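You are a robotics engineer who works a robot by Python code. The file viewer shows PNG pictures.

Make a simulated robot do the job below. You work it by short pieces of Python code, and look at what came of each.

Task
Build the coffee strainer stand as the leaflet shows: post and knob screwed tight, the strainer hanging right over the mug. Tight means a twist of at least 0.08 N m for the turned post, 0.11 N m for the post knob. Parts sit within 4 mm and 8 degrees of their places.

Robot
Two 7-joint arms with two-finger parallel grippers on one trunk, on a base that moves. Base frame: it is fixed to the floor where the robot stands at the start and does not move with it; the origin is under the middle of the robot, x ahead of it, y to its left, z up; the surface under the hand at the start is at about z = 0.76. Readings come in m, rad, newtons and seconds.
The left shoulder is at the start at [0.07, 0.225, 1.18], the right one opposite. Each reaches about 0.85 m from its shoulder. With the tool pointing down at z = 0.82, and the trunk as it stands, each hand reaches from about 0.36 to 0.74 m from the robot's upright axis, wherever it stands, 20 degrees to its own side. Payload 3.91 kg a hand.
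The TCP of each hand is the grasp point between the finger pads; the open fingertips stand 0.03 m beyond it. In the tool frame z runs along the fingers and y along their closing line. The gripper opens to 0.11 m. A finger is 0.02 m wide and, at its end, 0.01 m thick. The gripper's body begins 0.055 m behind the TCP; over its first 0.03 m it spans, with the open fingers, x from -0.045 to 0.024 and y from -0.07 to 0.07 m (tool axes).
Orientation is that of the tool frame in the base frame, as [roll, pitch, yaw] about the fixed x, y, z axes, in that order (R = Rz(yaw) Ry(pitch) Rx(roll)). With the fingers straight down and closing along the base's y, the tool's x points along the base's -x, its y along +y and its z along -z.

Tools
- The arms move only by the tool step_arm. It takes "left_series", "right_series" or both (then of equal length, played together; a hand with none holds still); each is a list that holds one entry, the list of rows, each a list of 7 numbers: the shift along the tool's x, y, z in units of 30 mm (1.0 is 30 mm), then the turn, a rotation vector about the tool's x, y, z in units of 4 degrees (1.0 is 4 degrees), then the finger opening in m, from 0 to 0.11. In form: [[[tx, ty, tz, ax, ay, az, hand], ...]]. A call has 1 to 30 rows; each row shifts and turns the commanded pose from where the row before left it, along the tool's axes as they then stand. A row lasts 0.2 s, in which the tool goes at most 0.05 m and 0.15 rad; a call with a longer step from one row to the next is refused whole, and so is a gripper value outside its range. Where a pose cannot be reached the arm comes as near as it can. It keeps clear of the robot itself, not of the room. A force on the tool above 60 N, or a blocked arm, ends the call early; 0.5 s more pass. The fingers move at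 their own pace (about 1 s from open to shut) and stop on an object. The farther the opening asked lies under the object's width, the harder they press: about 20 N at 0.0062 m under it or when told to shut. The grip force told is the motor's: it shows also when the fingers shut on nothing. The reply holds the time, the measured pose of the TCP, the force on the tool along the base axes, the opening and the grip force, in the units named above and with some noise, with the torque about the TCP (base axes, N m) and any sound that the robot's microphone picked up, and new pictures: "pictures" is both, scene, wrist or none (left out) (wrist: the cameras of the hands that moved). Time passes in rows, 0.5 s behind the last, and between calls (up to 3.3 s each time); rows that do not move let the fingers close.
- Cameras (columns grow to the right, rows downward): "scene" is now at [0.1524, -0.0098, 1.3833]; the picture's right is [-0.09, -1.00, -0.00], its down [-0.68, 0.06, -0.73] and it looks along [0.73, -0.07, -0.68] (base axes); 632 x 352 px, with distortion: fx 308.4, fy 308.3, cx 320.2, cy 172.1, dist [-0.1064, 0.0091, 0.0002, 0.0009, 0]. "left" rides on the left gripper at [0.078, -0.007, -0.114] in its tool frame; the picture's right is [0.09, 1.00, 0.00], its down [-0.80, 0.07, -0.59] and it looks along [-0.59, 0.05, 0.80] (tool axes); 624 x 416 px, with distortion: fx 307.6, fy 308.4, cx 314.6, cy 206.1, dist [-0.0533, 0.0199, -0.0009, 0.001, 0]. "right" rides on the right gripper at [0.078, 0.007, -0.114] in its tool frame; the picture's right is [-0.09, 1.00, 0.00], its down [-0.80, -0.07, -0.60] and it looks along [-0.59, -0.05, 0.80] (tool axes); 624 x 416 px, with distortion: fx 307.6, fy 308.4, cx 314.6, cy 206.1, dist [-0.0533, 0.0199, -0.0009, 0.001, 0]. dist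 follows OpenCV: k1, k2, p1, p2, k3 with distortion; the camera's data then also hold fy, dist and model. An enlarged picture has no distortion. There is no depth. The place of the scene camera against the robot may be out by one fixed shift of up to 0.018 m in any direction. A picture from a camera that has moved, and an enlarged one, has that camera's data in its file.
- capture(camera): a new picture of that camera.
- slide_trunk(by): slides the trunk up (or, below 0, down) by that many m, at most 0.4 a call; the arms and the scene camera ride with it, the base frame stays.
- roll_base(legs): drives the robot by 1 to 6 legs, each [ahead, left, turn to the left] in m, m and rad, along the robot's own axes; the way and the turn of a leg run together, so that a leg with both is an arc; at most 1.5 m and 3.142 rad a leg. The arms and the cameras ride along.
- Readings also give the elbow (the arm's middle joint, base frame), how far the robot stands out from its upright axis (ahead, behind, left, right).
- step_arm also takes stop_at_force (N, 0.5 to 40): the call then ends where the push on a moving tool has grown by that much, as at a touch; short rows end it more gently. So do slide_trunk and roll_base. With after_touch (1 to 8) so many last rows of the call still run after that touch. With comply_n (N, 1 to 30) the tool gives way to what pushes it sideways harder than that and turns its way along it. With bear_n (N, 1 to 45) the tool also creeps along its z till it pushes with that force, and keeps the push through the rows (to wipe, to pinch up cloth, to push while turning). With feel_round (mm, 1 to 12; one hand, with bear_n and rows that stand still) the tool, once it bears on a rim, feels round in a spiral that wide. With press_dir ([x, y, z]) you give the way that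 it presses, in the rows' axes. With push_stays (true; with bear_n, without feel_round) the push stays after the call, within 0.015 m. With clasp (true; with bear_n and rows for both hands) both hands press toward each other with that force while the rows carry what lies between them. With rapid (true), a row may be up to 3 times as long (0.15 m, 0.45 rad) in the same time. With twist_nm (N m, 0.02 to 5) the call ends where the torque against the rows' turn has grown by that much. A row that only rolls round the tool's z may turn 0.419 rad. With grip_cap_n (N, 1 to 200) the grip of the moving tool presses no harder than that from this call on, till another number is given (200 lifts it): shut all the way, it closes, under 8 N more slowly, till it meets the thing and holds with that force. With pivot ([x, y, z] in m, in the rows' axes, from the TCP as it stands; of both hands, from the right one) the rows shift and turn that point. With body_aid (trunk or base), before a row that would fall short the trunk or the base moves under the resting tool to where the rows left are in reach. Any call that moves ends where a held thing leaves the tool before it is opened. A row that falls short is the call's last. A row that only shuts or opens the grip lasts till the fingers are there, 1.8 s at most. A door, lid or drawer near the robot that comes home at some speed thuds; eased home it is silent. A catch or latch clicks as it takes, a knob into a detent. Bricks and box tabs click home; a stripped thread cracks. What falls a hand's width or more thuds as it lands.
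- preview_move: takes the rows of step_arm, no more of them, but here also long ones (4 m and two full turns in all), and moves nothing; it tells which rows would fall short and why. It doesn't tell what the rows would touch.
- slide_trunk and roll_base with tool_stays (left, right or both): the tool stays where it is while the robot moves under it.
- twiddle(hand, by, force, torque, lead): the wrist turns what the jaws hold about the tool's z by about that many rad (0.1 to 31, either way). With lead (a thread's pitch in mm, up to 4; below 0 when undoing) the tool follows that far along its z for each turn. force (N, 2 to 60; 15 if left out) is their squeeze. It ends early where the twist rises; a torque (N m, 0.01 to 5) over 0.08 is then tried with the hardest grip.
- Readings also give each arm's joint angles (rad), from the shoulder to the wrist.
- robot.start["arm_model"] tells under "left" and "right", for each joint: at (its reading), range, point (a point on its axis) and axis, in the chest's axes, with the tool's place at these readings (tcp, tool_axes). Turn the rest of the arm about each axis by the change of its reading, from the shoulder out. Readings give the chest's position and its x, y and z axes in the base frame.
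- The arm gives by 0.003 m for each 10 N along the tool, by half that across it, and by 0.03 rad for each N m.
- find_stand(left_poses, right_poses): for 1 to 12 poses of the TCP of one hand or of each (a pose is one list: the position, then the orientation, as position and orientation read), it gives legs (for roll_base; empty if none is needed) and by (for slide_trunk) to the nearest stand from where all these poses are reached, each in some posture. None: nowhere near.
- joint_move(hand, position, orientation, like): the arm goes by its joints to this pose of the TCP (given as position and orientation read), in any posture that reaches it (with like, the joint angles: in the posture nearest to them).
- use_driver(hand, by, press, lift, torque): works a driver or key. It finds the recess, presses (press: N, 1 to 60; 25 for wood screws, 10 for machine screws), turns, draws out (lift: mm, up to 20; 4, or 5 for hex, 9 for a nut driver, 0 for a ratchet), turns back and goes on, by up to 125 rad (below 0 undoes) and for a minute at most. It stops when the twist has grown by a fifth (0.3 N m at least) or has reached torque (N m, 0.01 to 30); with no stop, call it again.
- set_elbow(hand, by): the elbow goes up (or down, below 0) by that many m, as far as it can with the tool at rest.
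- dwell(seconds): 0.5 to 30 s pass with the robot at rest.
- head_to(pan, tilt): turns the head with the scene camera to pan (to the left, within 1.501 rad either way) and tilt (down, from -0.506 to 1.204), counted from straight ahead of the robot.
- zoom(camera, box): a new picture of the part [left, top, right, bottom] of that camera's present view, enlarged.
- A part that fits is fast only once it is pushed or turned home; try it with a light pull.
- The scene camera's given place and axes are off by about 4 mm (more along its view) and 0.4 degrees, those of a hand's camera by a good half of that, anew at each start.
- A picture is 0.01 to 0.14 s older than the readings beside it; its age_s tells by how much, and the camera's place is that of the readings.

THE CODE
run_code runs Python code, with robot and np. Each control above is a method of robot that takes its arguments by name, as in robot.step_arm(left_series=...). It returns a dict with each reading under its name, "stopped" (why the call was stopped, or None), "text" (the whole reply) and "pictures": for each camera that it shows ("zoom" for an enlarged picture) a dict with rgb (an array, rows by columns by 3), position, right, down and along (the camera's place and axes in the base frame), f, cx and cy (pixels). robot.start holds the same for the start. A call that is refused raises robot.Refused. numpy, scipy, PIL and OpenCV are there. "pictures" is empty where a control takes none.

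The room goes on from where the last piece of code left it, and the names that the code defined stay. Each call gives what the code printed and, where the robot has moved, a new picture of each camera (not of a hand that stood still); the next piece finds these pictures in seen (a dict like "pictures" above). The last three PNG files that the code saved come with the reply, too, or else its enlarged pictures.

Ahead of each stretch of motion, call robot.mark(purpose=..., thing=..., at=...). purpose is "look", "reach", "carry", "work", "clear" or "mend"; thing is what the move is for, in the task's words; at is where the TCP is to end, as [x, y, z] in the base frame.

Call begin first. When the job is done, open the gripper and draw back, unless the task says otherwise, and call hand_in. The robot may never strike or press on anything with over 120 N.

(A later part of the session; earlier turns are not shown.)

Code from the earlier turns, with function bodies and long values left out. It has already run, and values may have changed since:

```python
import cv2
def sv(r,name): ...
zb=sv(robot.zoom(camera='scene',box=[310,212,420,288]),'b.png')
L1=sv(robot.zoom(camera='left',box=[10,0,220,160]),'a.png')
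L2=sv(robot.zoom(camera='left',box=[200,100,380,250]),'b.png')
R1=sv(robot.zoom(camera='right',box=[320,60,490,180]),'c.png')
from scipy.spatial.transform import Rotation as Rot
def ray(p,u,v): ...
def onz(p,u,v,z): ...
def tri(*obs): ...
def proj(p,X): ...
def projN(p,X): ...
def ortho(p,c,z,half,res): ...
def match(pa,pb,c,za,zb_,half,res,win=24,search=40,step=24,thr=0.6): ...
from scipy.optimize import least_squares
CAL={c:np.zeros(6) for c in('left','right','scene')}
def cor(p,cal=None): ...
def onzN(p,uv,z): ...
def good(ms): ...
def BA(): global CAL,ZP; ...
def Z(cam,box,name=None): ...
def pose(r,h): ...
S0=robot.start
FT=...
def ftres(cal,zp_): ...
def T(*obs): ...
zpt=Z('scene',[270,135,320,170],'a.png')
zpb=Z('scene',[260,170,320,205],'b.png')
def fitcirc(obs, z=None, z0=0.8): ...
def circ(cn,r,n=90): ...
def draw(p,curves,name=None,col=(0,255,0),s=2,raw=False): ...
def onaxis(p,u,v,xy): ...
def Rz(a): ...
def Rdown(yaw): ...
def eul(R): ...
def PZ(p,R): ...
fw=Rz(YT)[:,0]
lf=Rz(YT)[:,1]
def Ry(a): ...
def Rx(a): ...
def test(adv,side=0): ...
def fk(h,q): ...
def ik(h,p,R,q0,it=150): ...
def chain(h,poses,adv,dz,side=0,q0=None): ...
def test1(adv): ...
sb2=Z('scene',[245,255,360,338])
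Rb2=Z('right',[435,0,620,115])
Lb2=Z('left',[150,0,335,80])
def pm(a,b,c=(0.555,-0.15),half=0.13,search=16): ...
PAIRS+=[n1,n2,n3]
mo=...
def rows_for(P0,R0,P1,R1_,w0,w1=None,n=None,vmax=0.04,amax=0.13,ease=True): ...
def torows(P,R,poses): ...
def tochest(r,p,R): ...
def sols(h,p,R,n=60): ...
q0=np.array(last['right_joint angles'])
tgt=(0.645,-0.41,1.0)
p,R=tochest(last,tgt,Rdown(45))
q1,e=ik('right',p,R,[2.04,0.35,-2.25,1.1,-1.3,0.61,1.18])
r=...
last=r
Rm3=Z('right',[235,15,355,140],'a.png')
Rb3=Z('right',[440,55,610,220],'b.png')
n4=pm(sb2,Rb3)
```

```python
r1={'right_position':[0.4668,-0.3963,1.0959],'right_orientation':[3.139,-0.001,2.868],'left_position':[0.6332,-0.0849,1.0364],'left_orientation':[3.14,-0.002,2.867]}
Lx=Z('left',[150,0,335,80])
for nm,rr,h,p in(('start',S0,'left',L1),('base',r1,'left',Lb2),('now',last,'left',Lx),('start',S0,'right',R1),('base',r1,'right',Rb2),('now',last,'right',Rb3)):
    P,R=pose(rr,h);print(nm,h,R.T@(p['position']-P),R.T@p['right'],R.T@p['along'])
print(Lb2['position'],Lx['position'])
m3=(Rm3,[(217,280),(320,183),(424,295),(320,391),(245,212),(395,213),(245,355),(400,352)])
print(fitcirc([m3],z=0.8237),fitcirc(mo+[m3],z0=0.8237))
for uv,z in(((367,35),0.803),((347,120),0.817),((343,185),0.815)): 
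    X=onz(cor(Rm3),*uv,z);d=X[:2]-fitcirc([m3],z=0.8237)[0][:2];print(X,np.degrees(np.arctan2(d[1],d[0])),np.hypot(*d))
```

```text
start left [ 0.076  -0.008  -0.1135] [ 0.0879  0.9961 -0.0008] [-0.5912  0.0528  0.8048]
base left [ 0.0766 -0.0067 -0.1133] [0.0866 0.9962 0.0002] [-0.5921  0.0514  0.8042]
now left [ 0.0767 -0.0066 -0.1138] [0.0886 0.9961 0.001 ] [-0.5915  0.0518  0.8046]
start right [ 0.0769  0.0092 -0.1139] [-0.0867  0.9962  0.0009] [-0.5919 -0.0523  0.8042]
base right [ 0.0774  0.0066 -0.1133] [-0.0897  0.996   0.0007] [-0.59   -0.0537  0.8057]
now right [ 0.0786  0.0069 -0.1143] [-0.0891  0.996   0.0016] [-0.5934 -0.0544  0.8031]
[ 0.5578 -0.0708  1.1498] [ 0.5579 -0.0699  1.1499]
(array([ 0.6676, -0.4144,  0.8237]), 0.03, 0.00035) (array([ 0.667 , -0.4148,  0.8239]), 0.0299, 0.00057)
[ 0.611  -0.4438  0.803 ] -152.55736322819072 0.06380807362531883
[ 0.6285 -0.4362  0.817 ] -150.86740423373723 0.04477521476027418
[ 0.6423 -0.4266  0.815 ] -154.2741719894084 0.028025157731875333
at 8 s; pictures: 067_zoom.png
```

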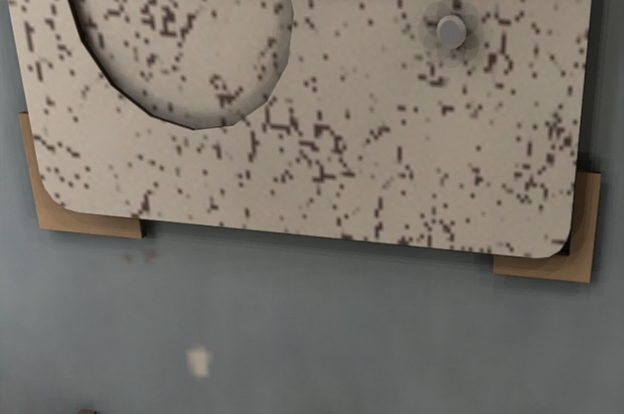

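```python
def nom(h):
    s=1 if h=='left' else -1;a=np.radians(5)*s;th=np.radians(36.42)
    right=np.array([np.sin(a),np.cos(a),0]);along=np.array([-np.sin(th)*np.cos(a),np.sin(th)*np.sin(a),np.cos(th)])
    return np.array([0.078,-0.0068*s,-0.114]),np.array([right,np.cross(along,right),along]).T
def handpose(p):
    o,Mn=nom(p['cam']);M=np.array([p['right'],p['down'],p['along']],float).T
    U,_,Vt=np.linalg.svd(M@Mn.T);R=U@Vt
    return np.array(p['position'])-R@o,R
def ftres(cal,zp_):
    out=[]
    for h in FT:
        P,R=handpose(FT[h][0][0]);E=[]
        for p,uv,X in FT[h]:
            o,d=ray(cor(p,cal),*uv);o=R.T@(o-P);d=R.T@d
            E.append(o+d*(X[2]-o[2])/d[2]-np.array(X))
        E=np.array(E)
        out+=[E[:,0].mean()/0.0005,E[:,1].mean()/0.0003,((E[2,1]+E[3,1]-E[0,1]-E[1,1])/2-0.0007)/0.001]
    return np.array(out)
EXTRA=[ftres];PAIRS.append(n4);BA();print(ftres(CAL,ZP))
def rep():
    for a,b,ua,ub in PAIRS:
        e=onzN(cor(b),ub,ZP)-onzN(cor(a),ua,ZP);print(a['cam'],b['cam'],len(ua),(e.mean(0)*1000)[:2],(e.std(0)*1000)[:2])
rep()
print(fitcirc([m3],z=0.8237),fitcirc(mo+[m3],z0=0.8237))
rec=fitcirc([(R1,[(123,240),(218,165),(276,225),(183,310),(160,180),(258,278),(140,293),(262,183)]),(zb,[(319,148),(375,107),(451,172),(393,218),(340,196),(432,128)]),(L1,[(130,157),(176,108),(293,222),(250,267),(165,226),(255,148)])],z=ZP)
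print(rec,T((L1,391.5,266.5),(zb,228,124),(Lx,451,32)),T((L1,271,24),(R1,284,63),(zb,339,303)))
```

```text
cost 60.80278648037247 ZP 0.7857408318356646 0.0007366657794339879
left [ 2.0755  0.8728  2.3726  4.6047 -0.6453  0.8445] [0.3068 0.4043 0.7055 0.8519 1.018  1.072 ]
right [ 0.6115 -0.1035  1.1474 -0.8739 -1.4994  6.7009] [0.3061 0.3828 0.7266 0.6167 0.9537 1.0524]
scene [ -4.4389 -10.948    6.3925   1.0309  -3.7993   5.9064] [0.8002 0.729  0.8337 0.8927 1.2993 0.9636]
[ 0.5046  2.0784  0.4439  0.1278 -1.9652  0.2381]
left right 75 [-0.0441  0.8478] [0.0577 0.0757]
left scene 103 [-0.109   0.9068] [0.0749 0.0793]
right scene 107 [ 0.1031 -1.0997] [0.0666 0.0843]
scene right 75 [-0.1695 -0.5659] [0.1035 0.0423]
scene left 42 [0.0524 0.4941] [0.0658 0.048 ]
scene right 54 [ 0.3816 -0.1258] [0.0847 0.061 ]
(array([ 0.6675, -0.4125,  0.8237]), 0.0299, 0.00035) (array([ 0.6669, -0.4133,  0.8257]), 0.0297, 0.00058)
(array([ 0.5428, -0.1768,  0.7857]), 0.0328, 0.00059) (array([ 0.5649, -0.0996,  0.7975]), array([0.0007, 0.0008, 0.0001])) (array([ 0.4779, -0.141 ,  0.7683]), array([0.0001, 0.0001, 0.    ]))
at 8 s; pictures: none, as the robot has not moved
```

```python
from scipy.ndimage import gaussian_filter1d
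def path(P,R,w,wps,v=0.042,a=0.125,blend=0.6,n=None):
    # wps: list of (p,R,w[,speed factor]); smooth, eased sampling in rows
    pts=[np.array(P,float)];Rs=[R];ws=[w];ts=[0.]
    for wp in wps:
        p,Q,ww=wp[:3];k=wp[3] if len(wp)>3 else 1
        p=np.array(p,float);dt=max(np.linalg.norm(p-pts[-1])/v,np.linalg.norm(Rot.from_matrix(Q@Rs[-1].T).as_rotvec())/a,1e-3)/k
        pts.append(p);Rs.append(Q);ws.append(ww);ts.append(ts[-1]+dt)
    pad=2*blend;Ttot=ts[-1]+2*pad
    if n is None: n=int(max(1,np.ceil(Ttot-0.5)))
    tt=np.linspace(-pad,ts[-1]+pad,n*20+1)
    qs=Rot.from_matrix(np.array(Rs)).as_quat()
    for i in range(1,len(qs)):
        if qs[i]@qs[i-1]<0: qs[i]*=-1
    from scipy.spatial.transform import Slerp
    Qd=Slerp(ts,Rot.from_quat(qs))(np.clip(tt,0,ts[-1])).as_quat()
    for i in range(1,len(Qd)):
        if Qd[i]@Qd[i-1]<0: Qd[i]*=-1
    D=np.c_[np.array([np.interp(tt,ts,np.array(pts)[:,i]) for i in range(3)]).T,Qd,np.interp(tt,ts,ws)]
    if blend>0: D=gaussian_filter1d(D,blend/(tt[1]-tt[0]),axis=0,mode='nearest')
    out=[(d[:3],Rot.from_quat(d[3:7]).as_matrix(),float(np.clip(d[7],0,0.11))) for d in D[20::20]]
    out[-1]=(pts[-1],Rs[-1],ws[-1]);return out
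W={'left':0.11,'right':0.11}
def brief(r,hs=('left','right')):
    print('t',r['time_s'],'stopped:',r['stopped'])
    for h in hs:
        P,R=pose(r,h);print(h,P,'yaw %.1f'%np.degrees(np.arctan2(-R[0,1],R[1,1])),'z',R[:,2],'F',r[h+'_wrist_force'],'T',r[h+'_ft_torque'],'w',r[h+'_width'],'g',r[h+'_grasp_force'],'q',np.round(r[h+'_joint angles'],2))
    known=('time_s','left_','right_','trunk travel','robot x','stands out','chest','head pan')
    for l in r['text'].split('\n'):
        if not l.startswith(known): print('  >',l)
def plan(h,wps,**k):
    P,R=pose(last,h);return torows(P,R,path(P,R,W[h],wps,**k))
def run(left=None,right=None,check=True,**k):
    global last
    ser={}
    n=max(len(x) for x in(left,right) if x is not None)
    for h,x in(('left',left),('right',right)):
        if x is not None:
            ser[h+'_series']=[x+[[0,0,0,0,0,0,x[-1][6]]]*(n-len(x))]
    if check:
        t=robot.preview_move(**ser)['text']
        if 'short' in t and 'would fall short' in t: print('PREVIEW',t);return None
    r=robot.step_arm(**ser,**k);last=r
    for h,x in(('left',left),('right',right)):
        if x is not None: W[h]=x[-1][6]
    brief(r,[h for h,x in(('left',left),('right',right)) if x is not None]);return r
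def hold(w,n=1): return [[0,0,0,0,0,0,w]]*n
MUG=np.array([0.6672,-0.4135])
rows=plan('right',[((*MUG,0.90),Rdown(45),0.088),((*MUG,0.816),Rdown(45),0.088,0.65)])
print(len(rows),robot.preview_move(right_series=[rows])['text'])
robot.mark(purpose='reach',thing='mug',at=[*MUG,0.816])
r=run(right=rows)
```

```text
8 every row is in reach
t 10.3 stopped: None
right [ 0.6649 -0.4138  0.8163] yaw 45.2 z [-0.0025  0.0025 -1.    ] F [0.3, -0.3, -0.1] T [0.01, -0.01, 0.0] w 0.0889 g 0.1 q [ 1.62  0.27 -2.2   0.83 -1.12  0.44  1.16]
  > right joints allow a turn about the tool's z of: [2.269, -4.363]
at 10 s; pictures: scene, right
```

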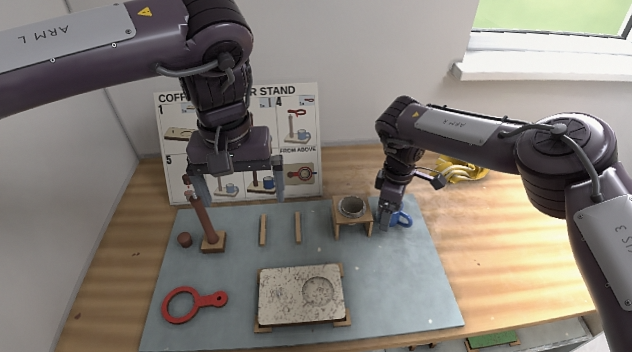

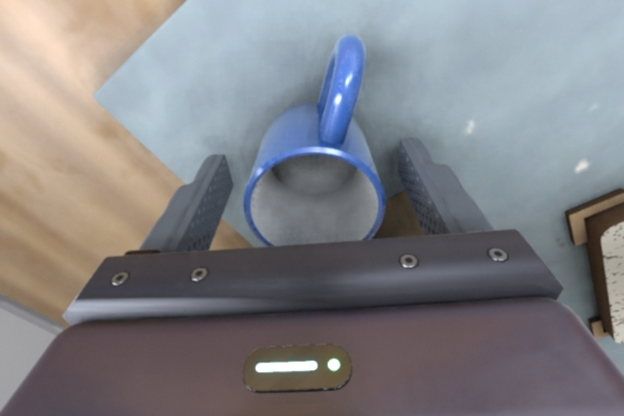

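```python
Rm4=Z('right',[225,25,405,250],'a.png');print(handpose(Rm4)[0],pose(last,'right')[0])
def edgefit(p,cn,r,z=None,band=0.002,sign=0,arc=(0,360),chan=None,n=72,fixr=False,show=None):
    # refine a horizontal circle on the strongest radial edge
    q=cor(p);I=p['rgb'].astype(np.float32);I=cv2.GaussianBlur(I,(0,0),1.0)
    ss=np.linspace(-band,band,41);pts=[]
    for t in np.radians(np.linspace(*arc,n,endpoint=False)):
        X=np.array(cn)+(r+ss)[:,None]*np.array([np.cos(t),np.sin(t),0]);uv=projN(q,X).astype(np.float32)
        if uv.min()<1 or uv[:,0].max()>I.shape[1]-2 or uv[:,1].max()>I.shape[0]-2: continue
        V=cv2.remap(I,uv[None,:,0],uv[None,:,1],cv2.INTER_LINEAR)[0]
        if chan is None: g=np.linalg.norm(np.gradient(V,axis=0),axis=1)
        else: g=np.gradient(V@np.array(chan,float))*sign
        k=g.argmax()
        if 0<k<40: pts.append((X[k],uv[k],g[k]))
    P=np.array([x[0] for x in pts]);g=np.array([x[2] for x in pts]);k=g>0.3*np.median(g)
    P=P[k];UV=np.array([x[1] for x in pts])[k]
    s=least_squares(lambda x:np.hypot(P[:,0]-x[0],P[:,1]-x[1])-(r if fixr else x[2]),[cn[0],cn[1],r],loss='cauchy',f_scale=0.0002,x_scale=0.001)
    ok=np.abs(s.fun)<0.0005
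    if show: draw(p,[P[ok]],show)
    return np.r_[s.x[:2],cn[2]],round(float(s.x[2]),5),int(ok.sum()),len(P),UV[ok]
e=edgefit(Rm4,(*MUG,0.8255),0.030,band=0.003,chan=(-1,0,1),sign=-1,show='b.png');print(e[:4])
```

```text
[ 0.6678 -0.4141  0.816 ] [ 0.6649 -0.4138  0.8163]
(array([ 0.6686, -0.4132,  0.8255]), 0.02953, 44, 52)
at 10 s; pictures: a.png, b.png
```

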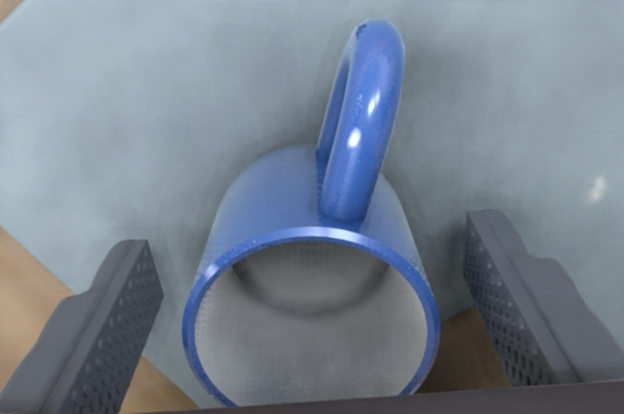

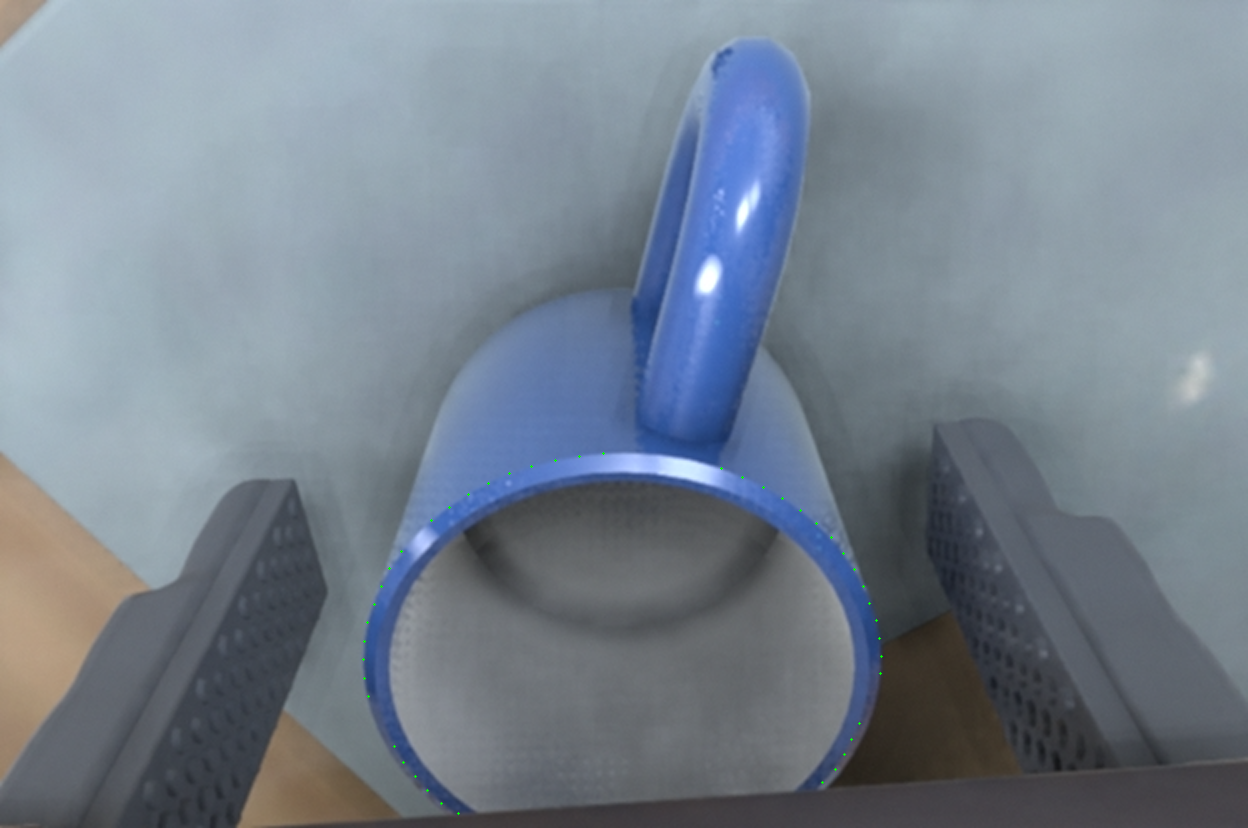

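```python
def HP(h):
    p=robot.capture(camera=h)['pictures'][h];p['cam']=h;return handpose(p)
def plan(h,wps,**k):
    P,R=HP(h);return torows(P,R,path(P,R,W[h],wps,**k))
r=run(right=hold(0.052,2),check=False)
Rm5=Z('right',[225,25,405,250],'a.png');P,R=handpose(Rm5);print(P)
e=edgefit(Rm5,(*MUG,0.8245),0.030,band=0.003,chan=(-1,0,1),sign=-1);print(e[:4],R.T@(e[0]-P))
# handle direction overlay
def handle(cn,ang):
    u=np.array([np.cos(np.radians(ang)),np.sin(np.radians(ang)),0]);n=np.array([-u[1],u[0],0]);out=[]
    for s in(-1,1):
        out+=[np.r_[cn[:2],0]+u*rr+n*s*0.005+[0,0,0.811] for rr in np.linspace(0.03,0.047,10)]
        out+=[np.r_[cn[:2],0]+u*(0.047+0.015*np.sin(t))+n*s*0.005+[0,0,0.796+0.015*np.cos(t)] for t in np.linspace(0,np.pi/2,12)]
    return np.array(out)
_=draw(Rm5,[handle(e[0],-153.5)],'b.png')
```

```text
t 12.0 stopped: None
right [ 0.6657 -0.4148  0.8162] yaw 44.6 z [-0.0039  0.0026 -1.    ] F [0.0, 0.3, 0.7] T [-0.02, 0.0, 0.0] w 0.059 g 20.1 q [ 1.62  0.27 -2.2   0.83 -1.12  0.44  1.16]
  > right joints allow a turn about the tool's z of: [2.269, -4.363]
[ 0.6658 -0.4148  0.8168]
(array([ 0.6682, -0.4136,  0.8245]), 0.02995, 41, 49) [-0.0026 -0.0007 -0.0077]
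at 12 s; pictures: scene, right, a.png, b.png
```

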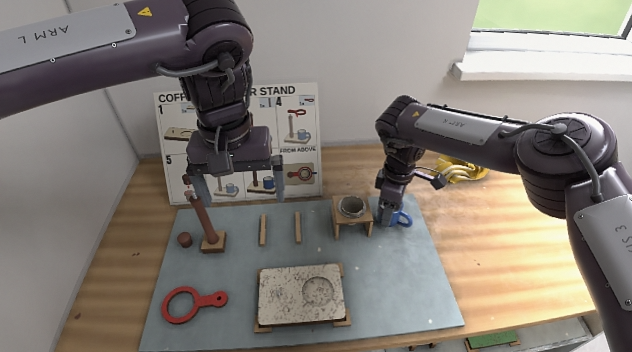

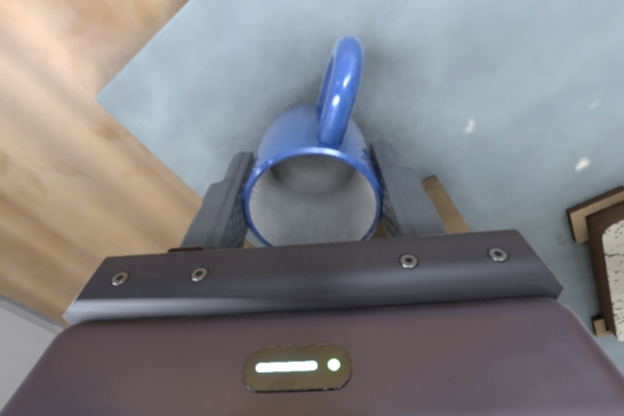

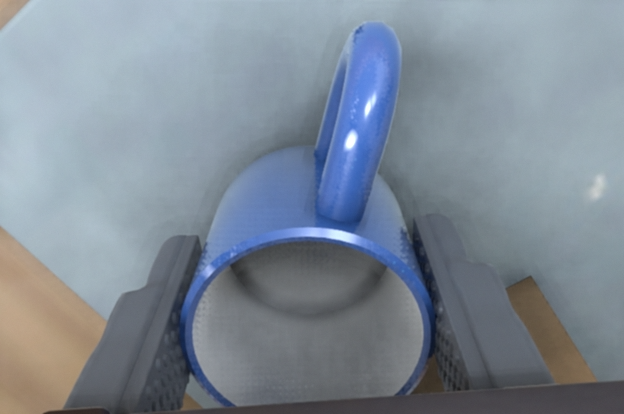

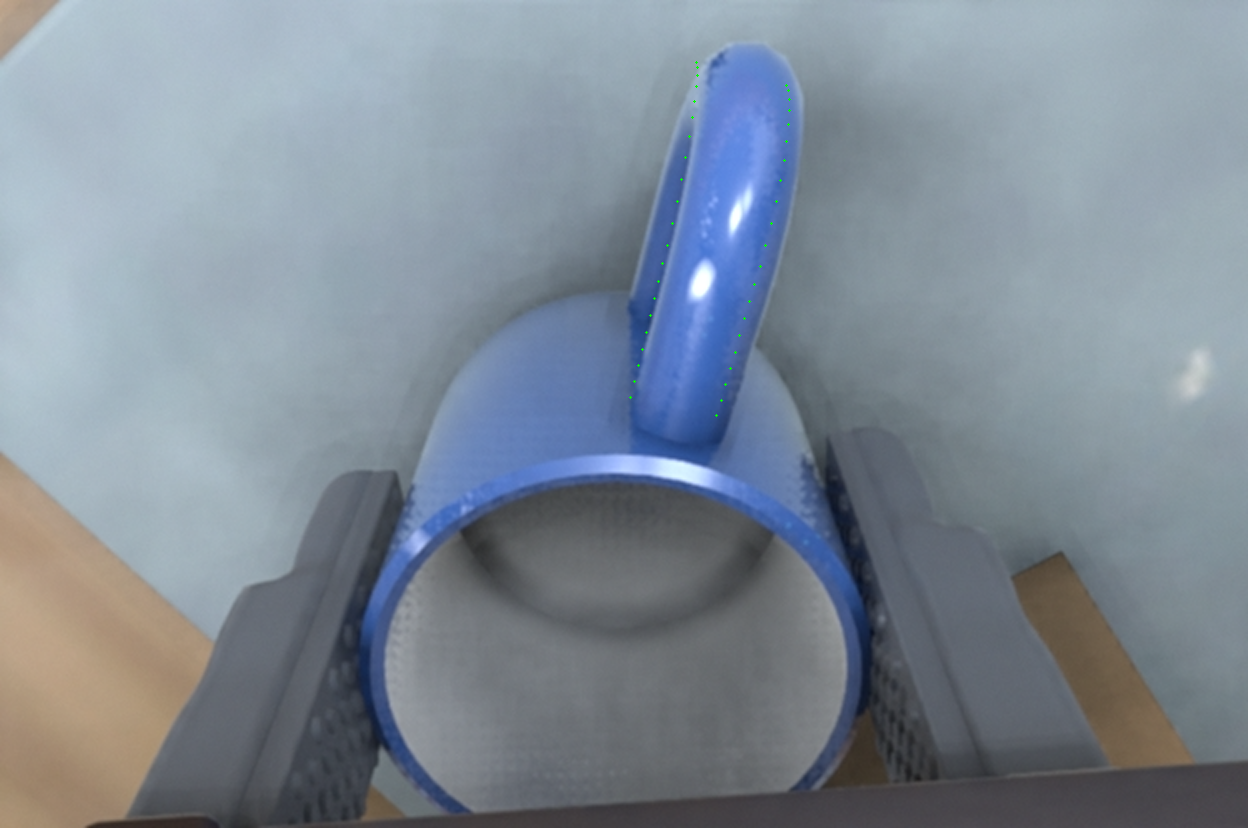

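```python
def FL(f,l,z): return fw*f+lf*l+np.array([0,0,z])
CMD={'right':(np.array([*MUG,0.816]),Rdown(45)),'left':(np.array([0.6333,-0.0843,1.0361]),Rdown(-15.72))}
def est(h):
    P1,R1_=HP(h);P2,R2_=pose(last,h);return (P1+P2)/2,Rot.from_matrix([R1_,R2_]).mean().as_matrix()
def advance(P,R,rows):
    for x in rows:
        P=P+R@np.array(x[:3])*0.03;R=R@Rot.from_rotvec(np.radians(np.array(x[3:6])*4)).as_matrix()
    return P,R
def plan(h,wps,**k):
    P,R=CMD[h];return torows(P,R,path(P,R,W[h],wps,**k))
def go(left=None,right=None,**k):
    r=run(left,right,**k)
    if r is None: return r
    for h,x in(('left',left),('right',right)):
        if x is not None:
            CMD[h]=advance(*CMD[h],x) if not r['stopped'] and 'bear_n' not in k else est(h)
            print('  cmd',CMD[h][0],'cam',HP(h)[0])
    return r
CMD['right']=(np.array([0.6662,-0.4143,0.8163]),Rdown(44.9))
REC=np.array([0.5426,-0.1775]);Rf=Rdown(93.6)
off=Rf@np.array([-0.0026,0,0]);tg=np.r_[REC,0.845]-off
rows=plan('right',[((0.664,-0.414,0.85),Rdown(45),0.052,0.6),(FL(0.645,-0.19,0.868),Rdown(65),0.052),(tg+[0,0,0.02],Rf,0.052),(tg,Rf,0.052,0.5)],v=0.038)
robot.mark(purpose='carry',thing='mug',at=[*tg[:2],0.831])
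print(len(rows));r=go(right=rows)
```

```text
13
t 15.3 stopped: None
right [ 0.5437 -0.179   0.8482] yaw 93.5 z [-0.0036  0.0008 -1.    ] F [0.0, -0.6, 0.2] T [0.01, 0.01, 0.0] w 0.059 g 19.9 q [ 1.76  0.22 -2.03  1.66 -1.14  0.16  1.09]
  > right joints allow a turn about the tool's z of: [1.92, -4.363]
  cmd [ 0.5428 -0.1801  0.845 ] cam [ 0.5446 -0.1778  0.8485]
at 15 s; pictures: scene, right
```

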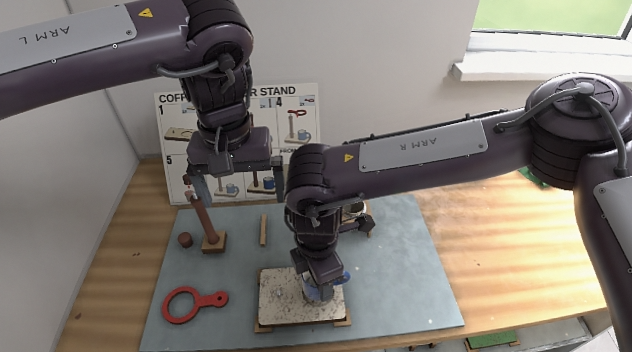

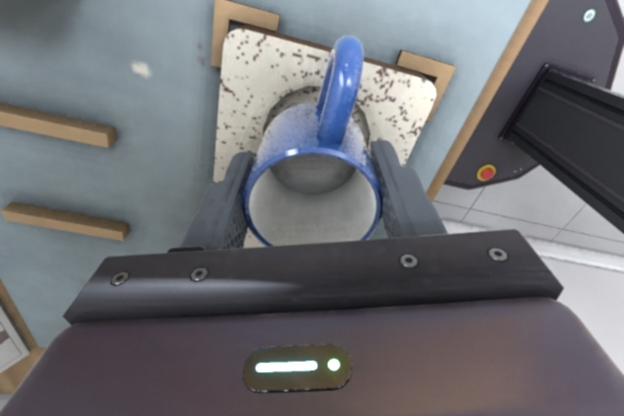

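```python
def BA():
    global CAL,ZP
    def unpack(x): return {'left':x[0:6],'right':x[6:12],'scene':x[12:18]},x[18]
    def res(x):
        cal,zp_=unpack(x);r=[]
        for c in('left','right'): r+=[cal[c][:3]/np.array([.0015,.0015,.002]),cal[c][3:]/0.003]
        r+=[cal['scene'][:3]/0.01,cal['scene'][3:]/0.005]
        for a,b,ua,ub in PAIRS:
            e=(onzN(cor(a,cal),ua,zp_)-onzN(cor(b,cal),ub,zp_))[:,:2]
            m=e.mean(0)
            r+=[m/0.0012,(e-m).ravel()/0.00015/np.sqrt(max(1,len(e)/6))]
        for f in EXTRA: r.append(f(cal,zp_))
        return np.concatenate(r)
    x0=np.r_[CAL['left'],CAL['right'],CAL['scene'],0.786]
    s=least_squares(res,x0,x_scale=0.001)
    CAL,ZP=unpack(s.x);sd=np.sqrt(np.diag(np.linalg.inv(s.jac.T@s.jac)))
    print('cost',s.cost,'ZP',ZP,sd[18]);[print(c,CAL[c]*1000,sd[6*i:6*i+6]*1000) for i,c in enumerate(('left','right','scene'))]
BA();rep();print(ftres(CAL,ZP))
REF=cor(sb2)
def refmeas():
    return fitcirc([(zb,[(319,148),(375,107),(451,172),(393,218),(340,196),(432,128)])],z=ZP)
A,X=ortho(REF,(0.555,-0.15),ZP,0.11,0.0003)
e=edgefit(sb2,(*REC,ZP),0.033,band=0.003,show='b.png');print('recess in ref',e[:4])
Rm6=Z('right',[200,0,470,200],'a.png')
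def locate(p,c=(0.555,-0.15),half=0.125,search=14,win=18,step=10,ref=None,thr=0.8):
    # returns the picture with its pose corrected against the plate's speckles
    ref=ref or REF;q=cor(p)
    for it in range(2):
        ms=[m for m in match(ref,q,c,ZP,ZP,half,0.0005,win=win,search=search,step=step,thr=thr)]
        Xw=np.array([m[3] for m in ms]);uv=np.array([m[1] for m in ms])
        rel=Xw[:,:2]-REC;k=(np.hypot(*rel.T)>0.040)&(np.abs(rel@fw[:2])<0.052)&(rel@lf[:2]>-0.042)&(rel@lf[:2]<0.122)
        Xw,uv=Xw[k],uv[k];q0=cor(p)
        def mk(x):
            q=dict(q0);q['position']=q0['position']+x[:3];Q=Rot.from_rotvec(x[3:]).as_matrix()
            for n in('right','down','along'): q[n]=Q@q0[n]
            return q
        k=np.ones(len(Xw),bool)
        for th in(0.001,0.0004,0.0003):
            s=least_squares(lambda x:np.r_[((onzN(mk(x),uv[k],ZP)-Xw[k])[:,:2]/0.0002).ravel()/np.sqrt(max(1,k.sum()/10)),x[:3]/0.002,x[3:]/0.003],np.zeros(6),x_scale=0.001,loss='soft_l1')
            E=np.linalg.norm((onzN(mk(s.x),uv,ZP)-Xw)[:,:2],axis=1);k=E<th
        q=mk(s.x)
    print('locate n',k.sum(),'of',len(k),'corr',s.x*1000,'rms',np.sqrt((E[k]**2).mean())*1000)
    q2=dict(p);q2['position']=np.array(p['position'])+s.x[:3];Q=Rot.from_rotvec(s.x[3:]).as_matrix()
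    for n in('right','down','along'): q2[n]=Q@np.array(p[n])
    return q2
q=locate(Rm6);P,R=handpose(q);print('hand',P,R[:,2])
e2=edgefit(q,P+R@np.array([-0.0026,0,-0.0077]),0.030,band=0.002,chan=(-1,0,1),sign=-1);print('mug rim',e2[:4],R.T@(e2[0]-P))
```

```text
cost 17.89791581202789 ZP 0.7863429803621187 0.0012166578570769718
left [ 1.3748  0.6787  2.0034  3.8156  0.6762 -0.6357] [0.3829 0.4776 0.8774 1.5214 1.5303 1.489 ]
right [ 0.9125 -0.0266  1.111  -1.1781 -0.5821  5.1472] [0.3714 0.4514 0.8874 1.1665 1.431  1.4377]
scene [ -4.021  -10.6734   6.6392   1.4971  -4.7615   4.442 ] [1.4301 1.3254 1.2596 1.7313 2.0413 1.4258]
left right 75 [-0.5597  1.44  ] [0.0564 0.0808]
left scene 103 [-0.4405  1.2086] [0.0731 0.0831]
right scene 107 [ 0.0449 -1.6834] [0.0668 0.0873]
scene right 75 [-0.2594 -0.269 ] [0.1065 0.042 ]
scene left 42 [0.2881 0.1258] [0.066  0.0527]
scene right 54 [ 0.1036 -0.266 ] [0.0923 0.073 ]
[ 0.6731  0.3133  0.6339 -0.2234 -0.6494  0.3158]
recess in ref (array([ 0.5427, -0.1777,  0.7863]), 0.03272, 60, 70)
locate n 65 of 65 corr [ 0.3308 -2.1098  0.1919 -0.5212 -0.6937  0.8504] rms 0.06380188021158004
hand [ 0.545  -0.18    0.8487] [-0.0067  0.0014 -1.    ]
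mug rim (array([ 0.5453, -0.1768,  0.8564]), 0.03036, 23, 28) [-0.0032 -0.0004 -0.0077]
at 15 s; pictures: b.png, a.png
```

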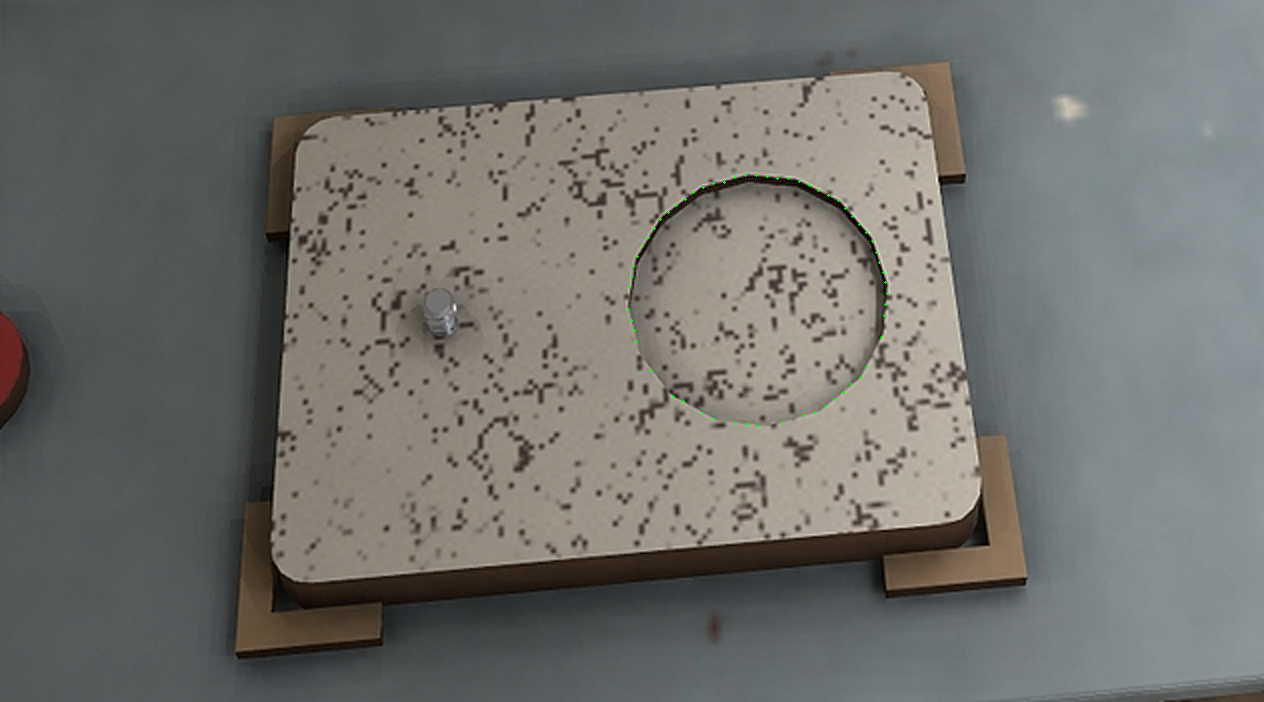

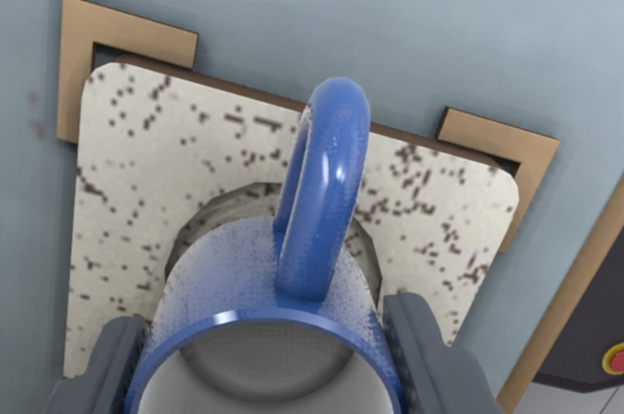

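```python
REC=np.array([0.5427,-0.1777])
P,R=CMD['right'];d=np.array([-0.002,-0.0006,0])
ps=[(P+d+[0,0,-0.005],R,0.052),(P+d+[0,0,-0.010],R,0.052)]+[(P+d+[0,0,-z],R,0.052) for z in(0.013,0.0155,0.0175,0.0195,0.021)]
r=go(right=torows(P,R,ps),stop_at_force=3)
Rm7=Z('right',[200,0,470,200],'a.png');q=locate(Rm7);P,R=handpose(q);print('hand',P,R[:,2], 'mug',P+R@np.array([-0.003,0,-0.0077]))
```

```text
t 17.1 stopped: stopped in row 6 (right hand): the force on the tool changed by as much as was asked; the commanded pose now lies on the row's line, as far along as the tool got
right [ 0.5423 -0.1804  0.8309] yaw 93.5 z [-0.0036 -0.0002 -1.    ] F [0.2, 0.2, -0.1] T [-0.02, 0.01, -0.01] w 0.059 g 19.9 q [ 1.73  0.22 -2.05  1.64 -1.12  0.13  1.08]
  > right joints allow a turn about the tool's z of: [2.094, -4.363]
  > stopped in row 6 (right hand): the force on the tool changed by as much as was asked; the commanded pose now lies on the row's line, as far along as the tool got
  cmd [ 0.5427 -0.1803  0.8307] cam [ 0.543  -0.1802  0.8305]
locate n 58 of 59 corr [ 0.3327 -0.724   0.9569 -0.0574 -0.2776 -0.5663] rms 0.0906324516653795
hand [ 0.5434 -0.1809  0.8315] [-0.0065  0.0006 -1.    ] mug [ 0.5433 -0.1779  0.8392]
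at 17 s; pictures: scene, right, a.png
```

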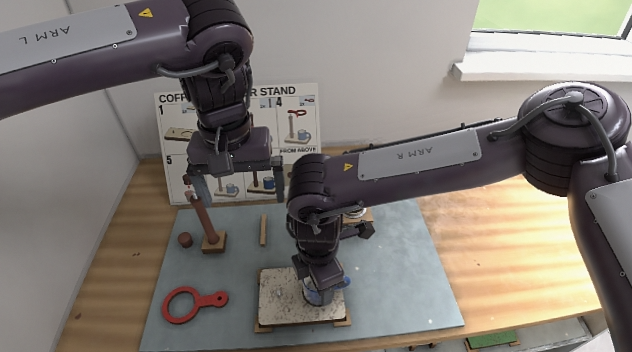

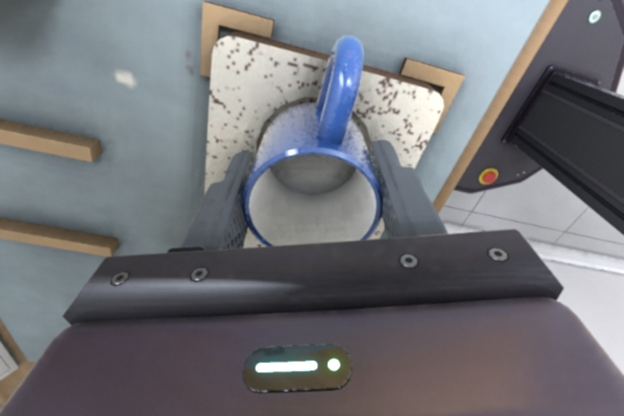

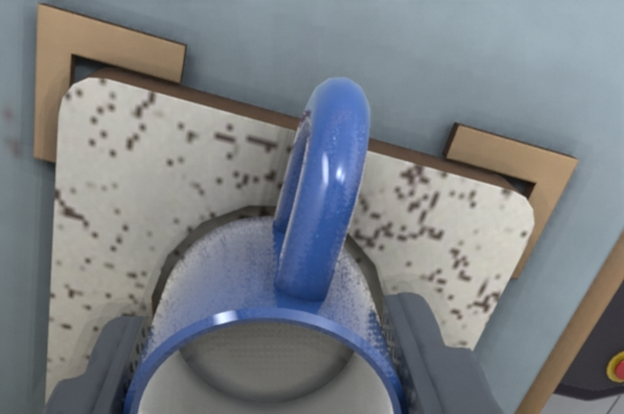

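```python
sp2=Z('scene',[160,180,245,262],'a.png');Lp2=Z('left',[360,110,480,190],'b.png')
print('hole',fitcirc([(zpb,[(327,190),(378,223),(431,184),(345,215),(415,211)])],z=ZP+0.002),fitcirc([(L2,[(167,345),(192,325),(220,350),(210,331),(176,330)])],z=ZP+0.002))
print('stud',onz(REF,220,151,ZP+0.0115),onz(REF,221,165,ZP),T((L1,391.5,266.5),(zb,228,124),(Lx,451,32),(sb2,220,151)))
RP=[('recess',(0.542,-0.178,0.83),Rdown(93)),('up',(0.542,-0.185,0.90),Rdown(90)),('wait',FL(0.571,-0.16,0.97),Rdown(74.2)@Ry(-65)),('hold',FL(0.571,-0.04,0.96),Rdown(74.2)@Ry(-65)),('wait',FL(0.6,-0.13,0.98),Rdown(74.2)@Ry(-50)),('strup',(0.686,-0.317,0.95),Rdown(74)),('str',(0.686,-0.317,0.86),Rdown(74)),('over',(0.542,-0.178,1.06),Rdown(74))]
chain('right',RP,0.121,0,q0=last['right_joint angles'])
```

```text
hole (array([0.7466, 0.009 , 0.7883]), 0.0141, 5e-05) (array([0.748 , 0.0082, 0.7883]), 0.0146, 0.0003)
stud [ 0.5642 -0.1014  0.7978] [ 0.5627 -0.1003  0.7863] (array([ 0.5651, -0.1004,  0.7971]), array([0.0009, 0.0013, 0.0002, 0.0011]))
   right recess [ 1.72  0.21 -2.05  1.62 -1.11  0.13  1.07] 
   right up [ 1.85  0.27 -1.97  1.69 -1.22  0.23  1.14] 
   right wait [ 1.56  1.28 -1.82  1.88 -0.51  0.8   0.92] 
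   right hold [ 1.47  1.03 -1.78  1.93 -0.36  0.53  1.09] 
   right wait [ 1.72  1.09 -1.83  1.84 -0.74  0.63  0.99] 
   right strup [ 1.87  0.09 -2.22  0.88 -1.27  0.63  0.8 ] 
   right str [ 1.7   0.08 -2.24  0.83 -1.14  0.54  0.84] 
   right over [ 2.13  0.27 -1.81  1.66 -1.45  0.54  1.36]
at 17 s; pictures: a.png, b.png
```

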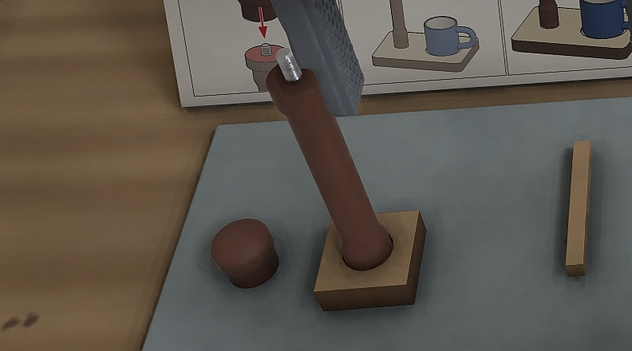

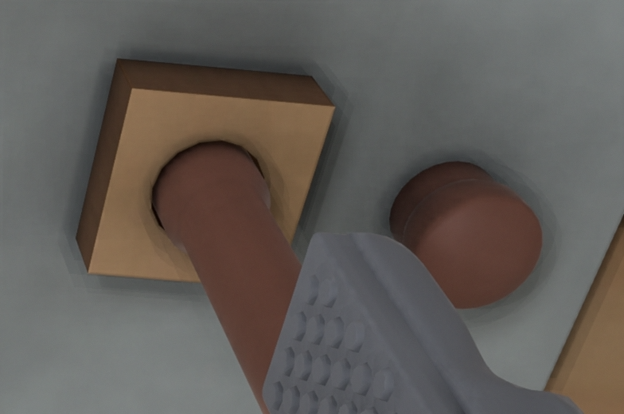

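```python
print(T((zpt,286,60),(sp2,283,52)),onaxis(zpt,291,114,(0.7473,0.0086)),onaxis(sp2,292,79,(0.7473,0.0086)))
print('knob foot',fitcirc([(zpb,[(97,197),(110,212),(140,219),(163,214)]),(L2,[(291,362),(300,351),(314,348),(328,353),(335,364)]),(Lp2,[(390,213),(405,183),(455,161),(485,170)]),(sp2,[(232,282),(250,288),(272,280),(279,267)])],z=ZP-0.018))
POST=np.array([0.7473,0.0086])
CMD['left']=est('left');print(CMD['left'][0])
RH=Rdown(74.2)@Ry(-65)
P,R=CMD['right']
rr=hold(0.085,2)
W['right']=0.085
rr+=plan('right',[(P+[0,0,0.06],R,0.085,0.8),(FL(0.571,-0.10,0.95),Rdown(84)@Ry(-25),0.095),(FL(0.571,-0.17,0.975),RH,0.10)])
ll=plan('left',[((*POST,1.0),Rdown(-70),0.055),((*POST,0.926),Rdown(-75),0.05,0.5)])
ll=hold(0.11,len(rr)-len(ll))+ll if len(rr)>len(ll) else ll
print(len(ll),len(rr))
robot.mark(purpose='reach',thing='turned post',at=[*POST,0.926])
r=go(left=ll,right=rr)
```

```text
(array([0.7549, 0.0096, 0.9425]), array([0.0001, 0.0001])) [0.7473 0.0094 0.9322] [0.7472 0.0091 0.9308]
knob foot (array([0.7736, 0.0734, 0.7683]), 0.0141, 0.00098)
[ 0.6335 -0.0845  1.0353]
16 16
t 22.2 stopped: None
left [0.7461 0.0082 0.9287] yaw -74.7 z [ 0.0006  0.0002 -1.    ] F [0.6, 0.2, -0.2] T [-0.04, -0.02, 0.02] w 0.0509 g 0.1 q [ 1.95  0.42 -2.26  1.25 -1.17  0.48  1.35]
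right [ 0.5015 -0.3174  0.9746] yaw 74.1 z [ 0.2474  0.8708 -0.4249] F [0.7, 0.4, -0.3] T [0.03, 0.0, 0.04] w 0.1005 g 0.0 q [ 1.55  1.32 -1.8   1.9  -0.55  0.81  0.9 ]
  > left joints allow a turn about the tool's z of: [4.538, -1.745]
  > right joints allow a turn about the tool's z of: [2.094, -4.014]
  cmd [0.7473 0.0086 0.926 ] cam [0.7482 0.0092 0.9272]
  cmd [ 0.5037 -0.3182  0.975 ] cam [ 0.5022 -0.3185  0.9754]
at 22 s; pictures: scene, right, left
```

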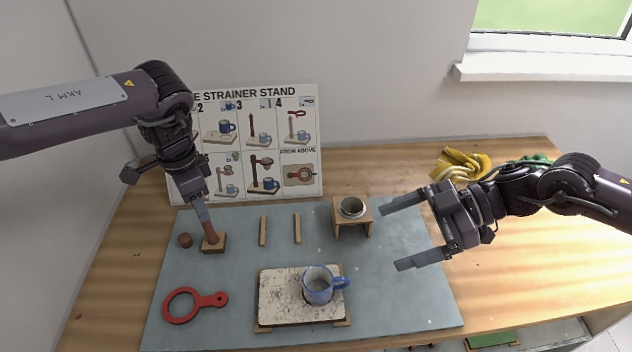

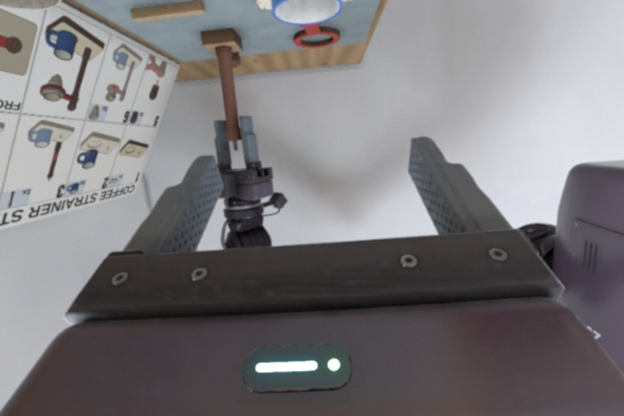

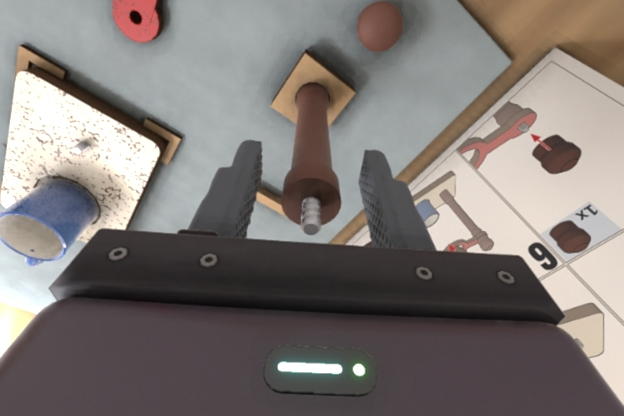

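```python
Lq=Z('left',[250,150,375,240],'a.png');P,R=handpose(Lq)
for z in(0.930,0.932,0.934):
    e=edgefit(Lq,(*POST,z),0.0128,band=0.003,arc=(150,420));print(e[:4],R.T@(e[0]-P))
e=edgefit(Lq,(*POST,0.932),0.0128,band=0.003,arc=(150,420),show='a.png')
sm3=Z('scene',[285,255,365,320],'b.png');Rq=Z('right',[190,20,280,180],'c.png')
print(edgefit(sm3,(*REC,0.840),0.030,band=0.002,chan=(-1,0,1),sign=-1)[:4])
```

```text
(array([0.7488, 0.0071, 0.93  ]), 0.01344, 40, 61) [-0.0022  0.0001 -0.0028]
(array([0.7485, 0.0082, 0.932 ]), 0.01311, 48, 69) [-0.001   0.     -0.0048]
(array([0.748 , 0.0096, 0.934 ]), 0.01286, 48, 64) [ 0.0005 -0.0001 -0.0068]
(array([ 0.543 , -0.1789,  0.84  ]), 0.02993, 70, 71)
at 22 s; pictures: a.png, b.png, c.png
```

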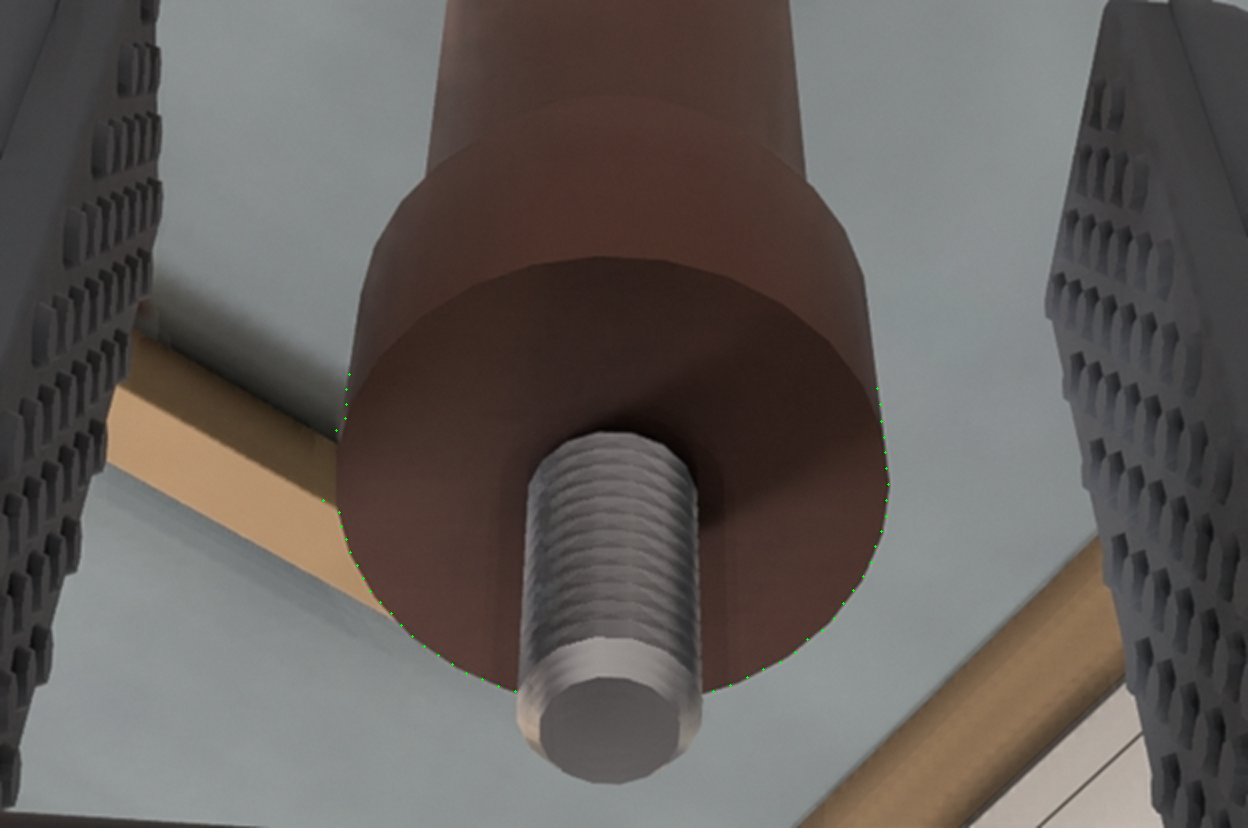

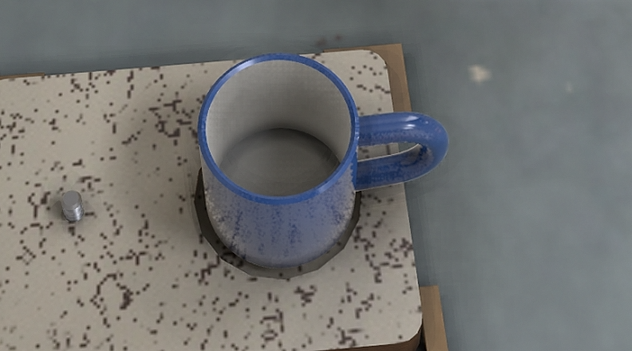

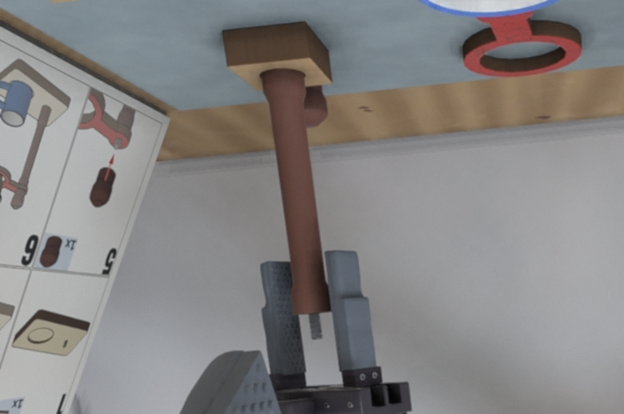

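```python
qx=locate(Lx);qL=locate(L1);qb=locate(zb)
Xs,err=T((qL,391.5,266.5),(qb,228,124),(qx,451,32),(sb2,220,151));print(Xs,err)
print(onz(cor(qx),451,32,Xs[2]))
STUD=Xs.copy()
r=go(left=hold(0.018,2),check=False)
Lq2=Z('left',[250,40,375,240],'a.png')
```

```text
locate n 193 of 193 corr [-0.0594 -0.2198 -0.1028  0.0806 -0.0746 -1.0164] rms 0.042339526925538974
locate n 399 of 401 corr [-0.2782 -0.0657  0.2447 -0.0798  0.6196 -0.2636] rms 0.054690785255476486
locate n 422 of 422 corr [ 0.0053 -0.948  -0.1186 -0.5722 -0.0008 -0.4268] rms 0.030545863860310413
[ 0.5649 -0.1009  0.7971] [0.0005 0.0004 0.0004 0.0006]
[ 0.5649 -0.1005  0.7971]
t 23.6 stopped: None
left [0.7454 0.0089 0.9276] yaw -74.7 z [-0.0026  0.0034 -1.    ] F [-1.3, -0.5, 1.8] T [-0.03, 0.02, 0.0] w 0.0251 g 19.7 q [ 1.95  0.41 -2.26  1.24 -1.18  0.49  1.35]
  > left joints allow a turn about the tool's z of: [4.538, -1.745]
  cmd [0.7473 0.0086 0.926 ] cam [0.7468 0.0083 0.9271]
at 24 s; pictures: scene, left, a.png
```

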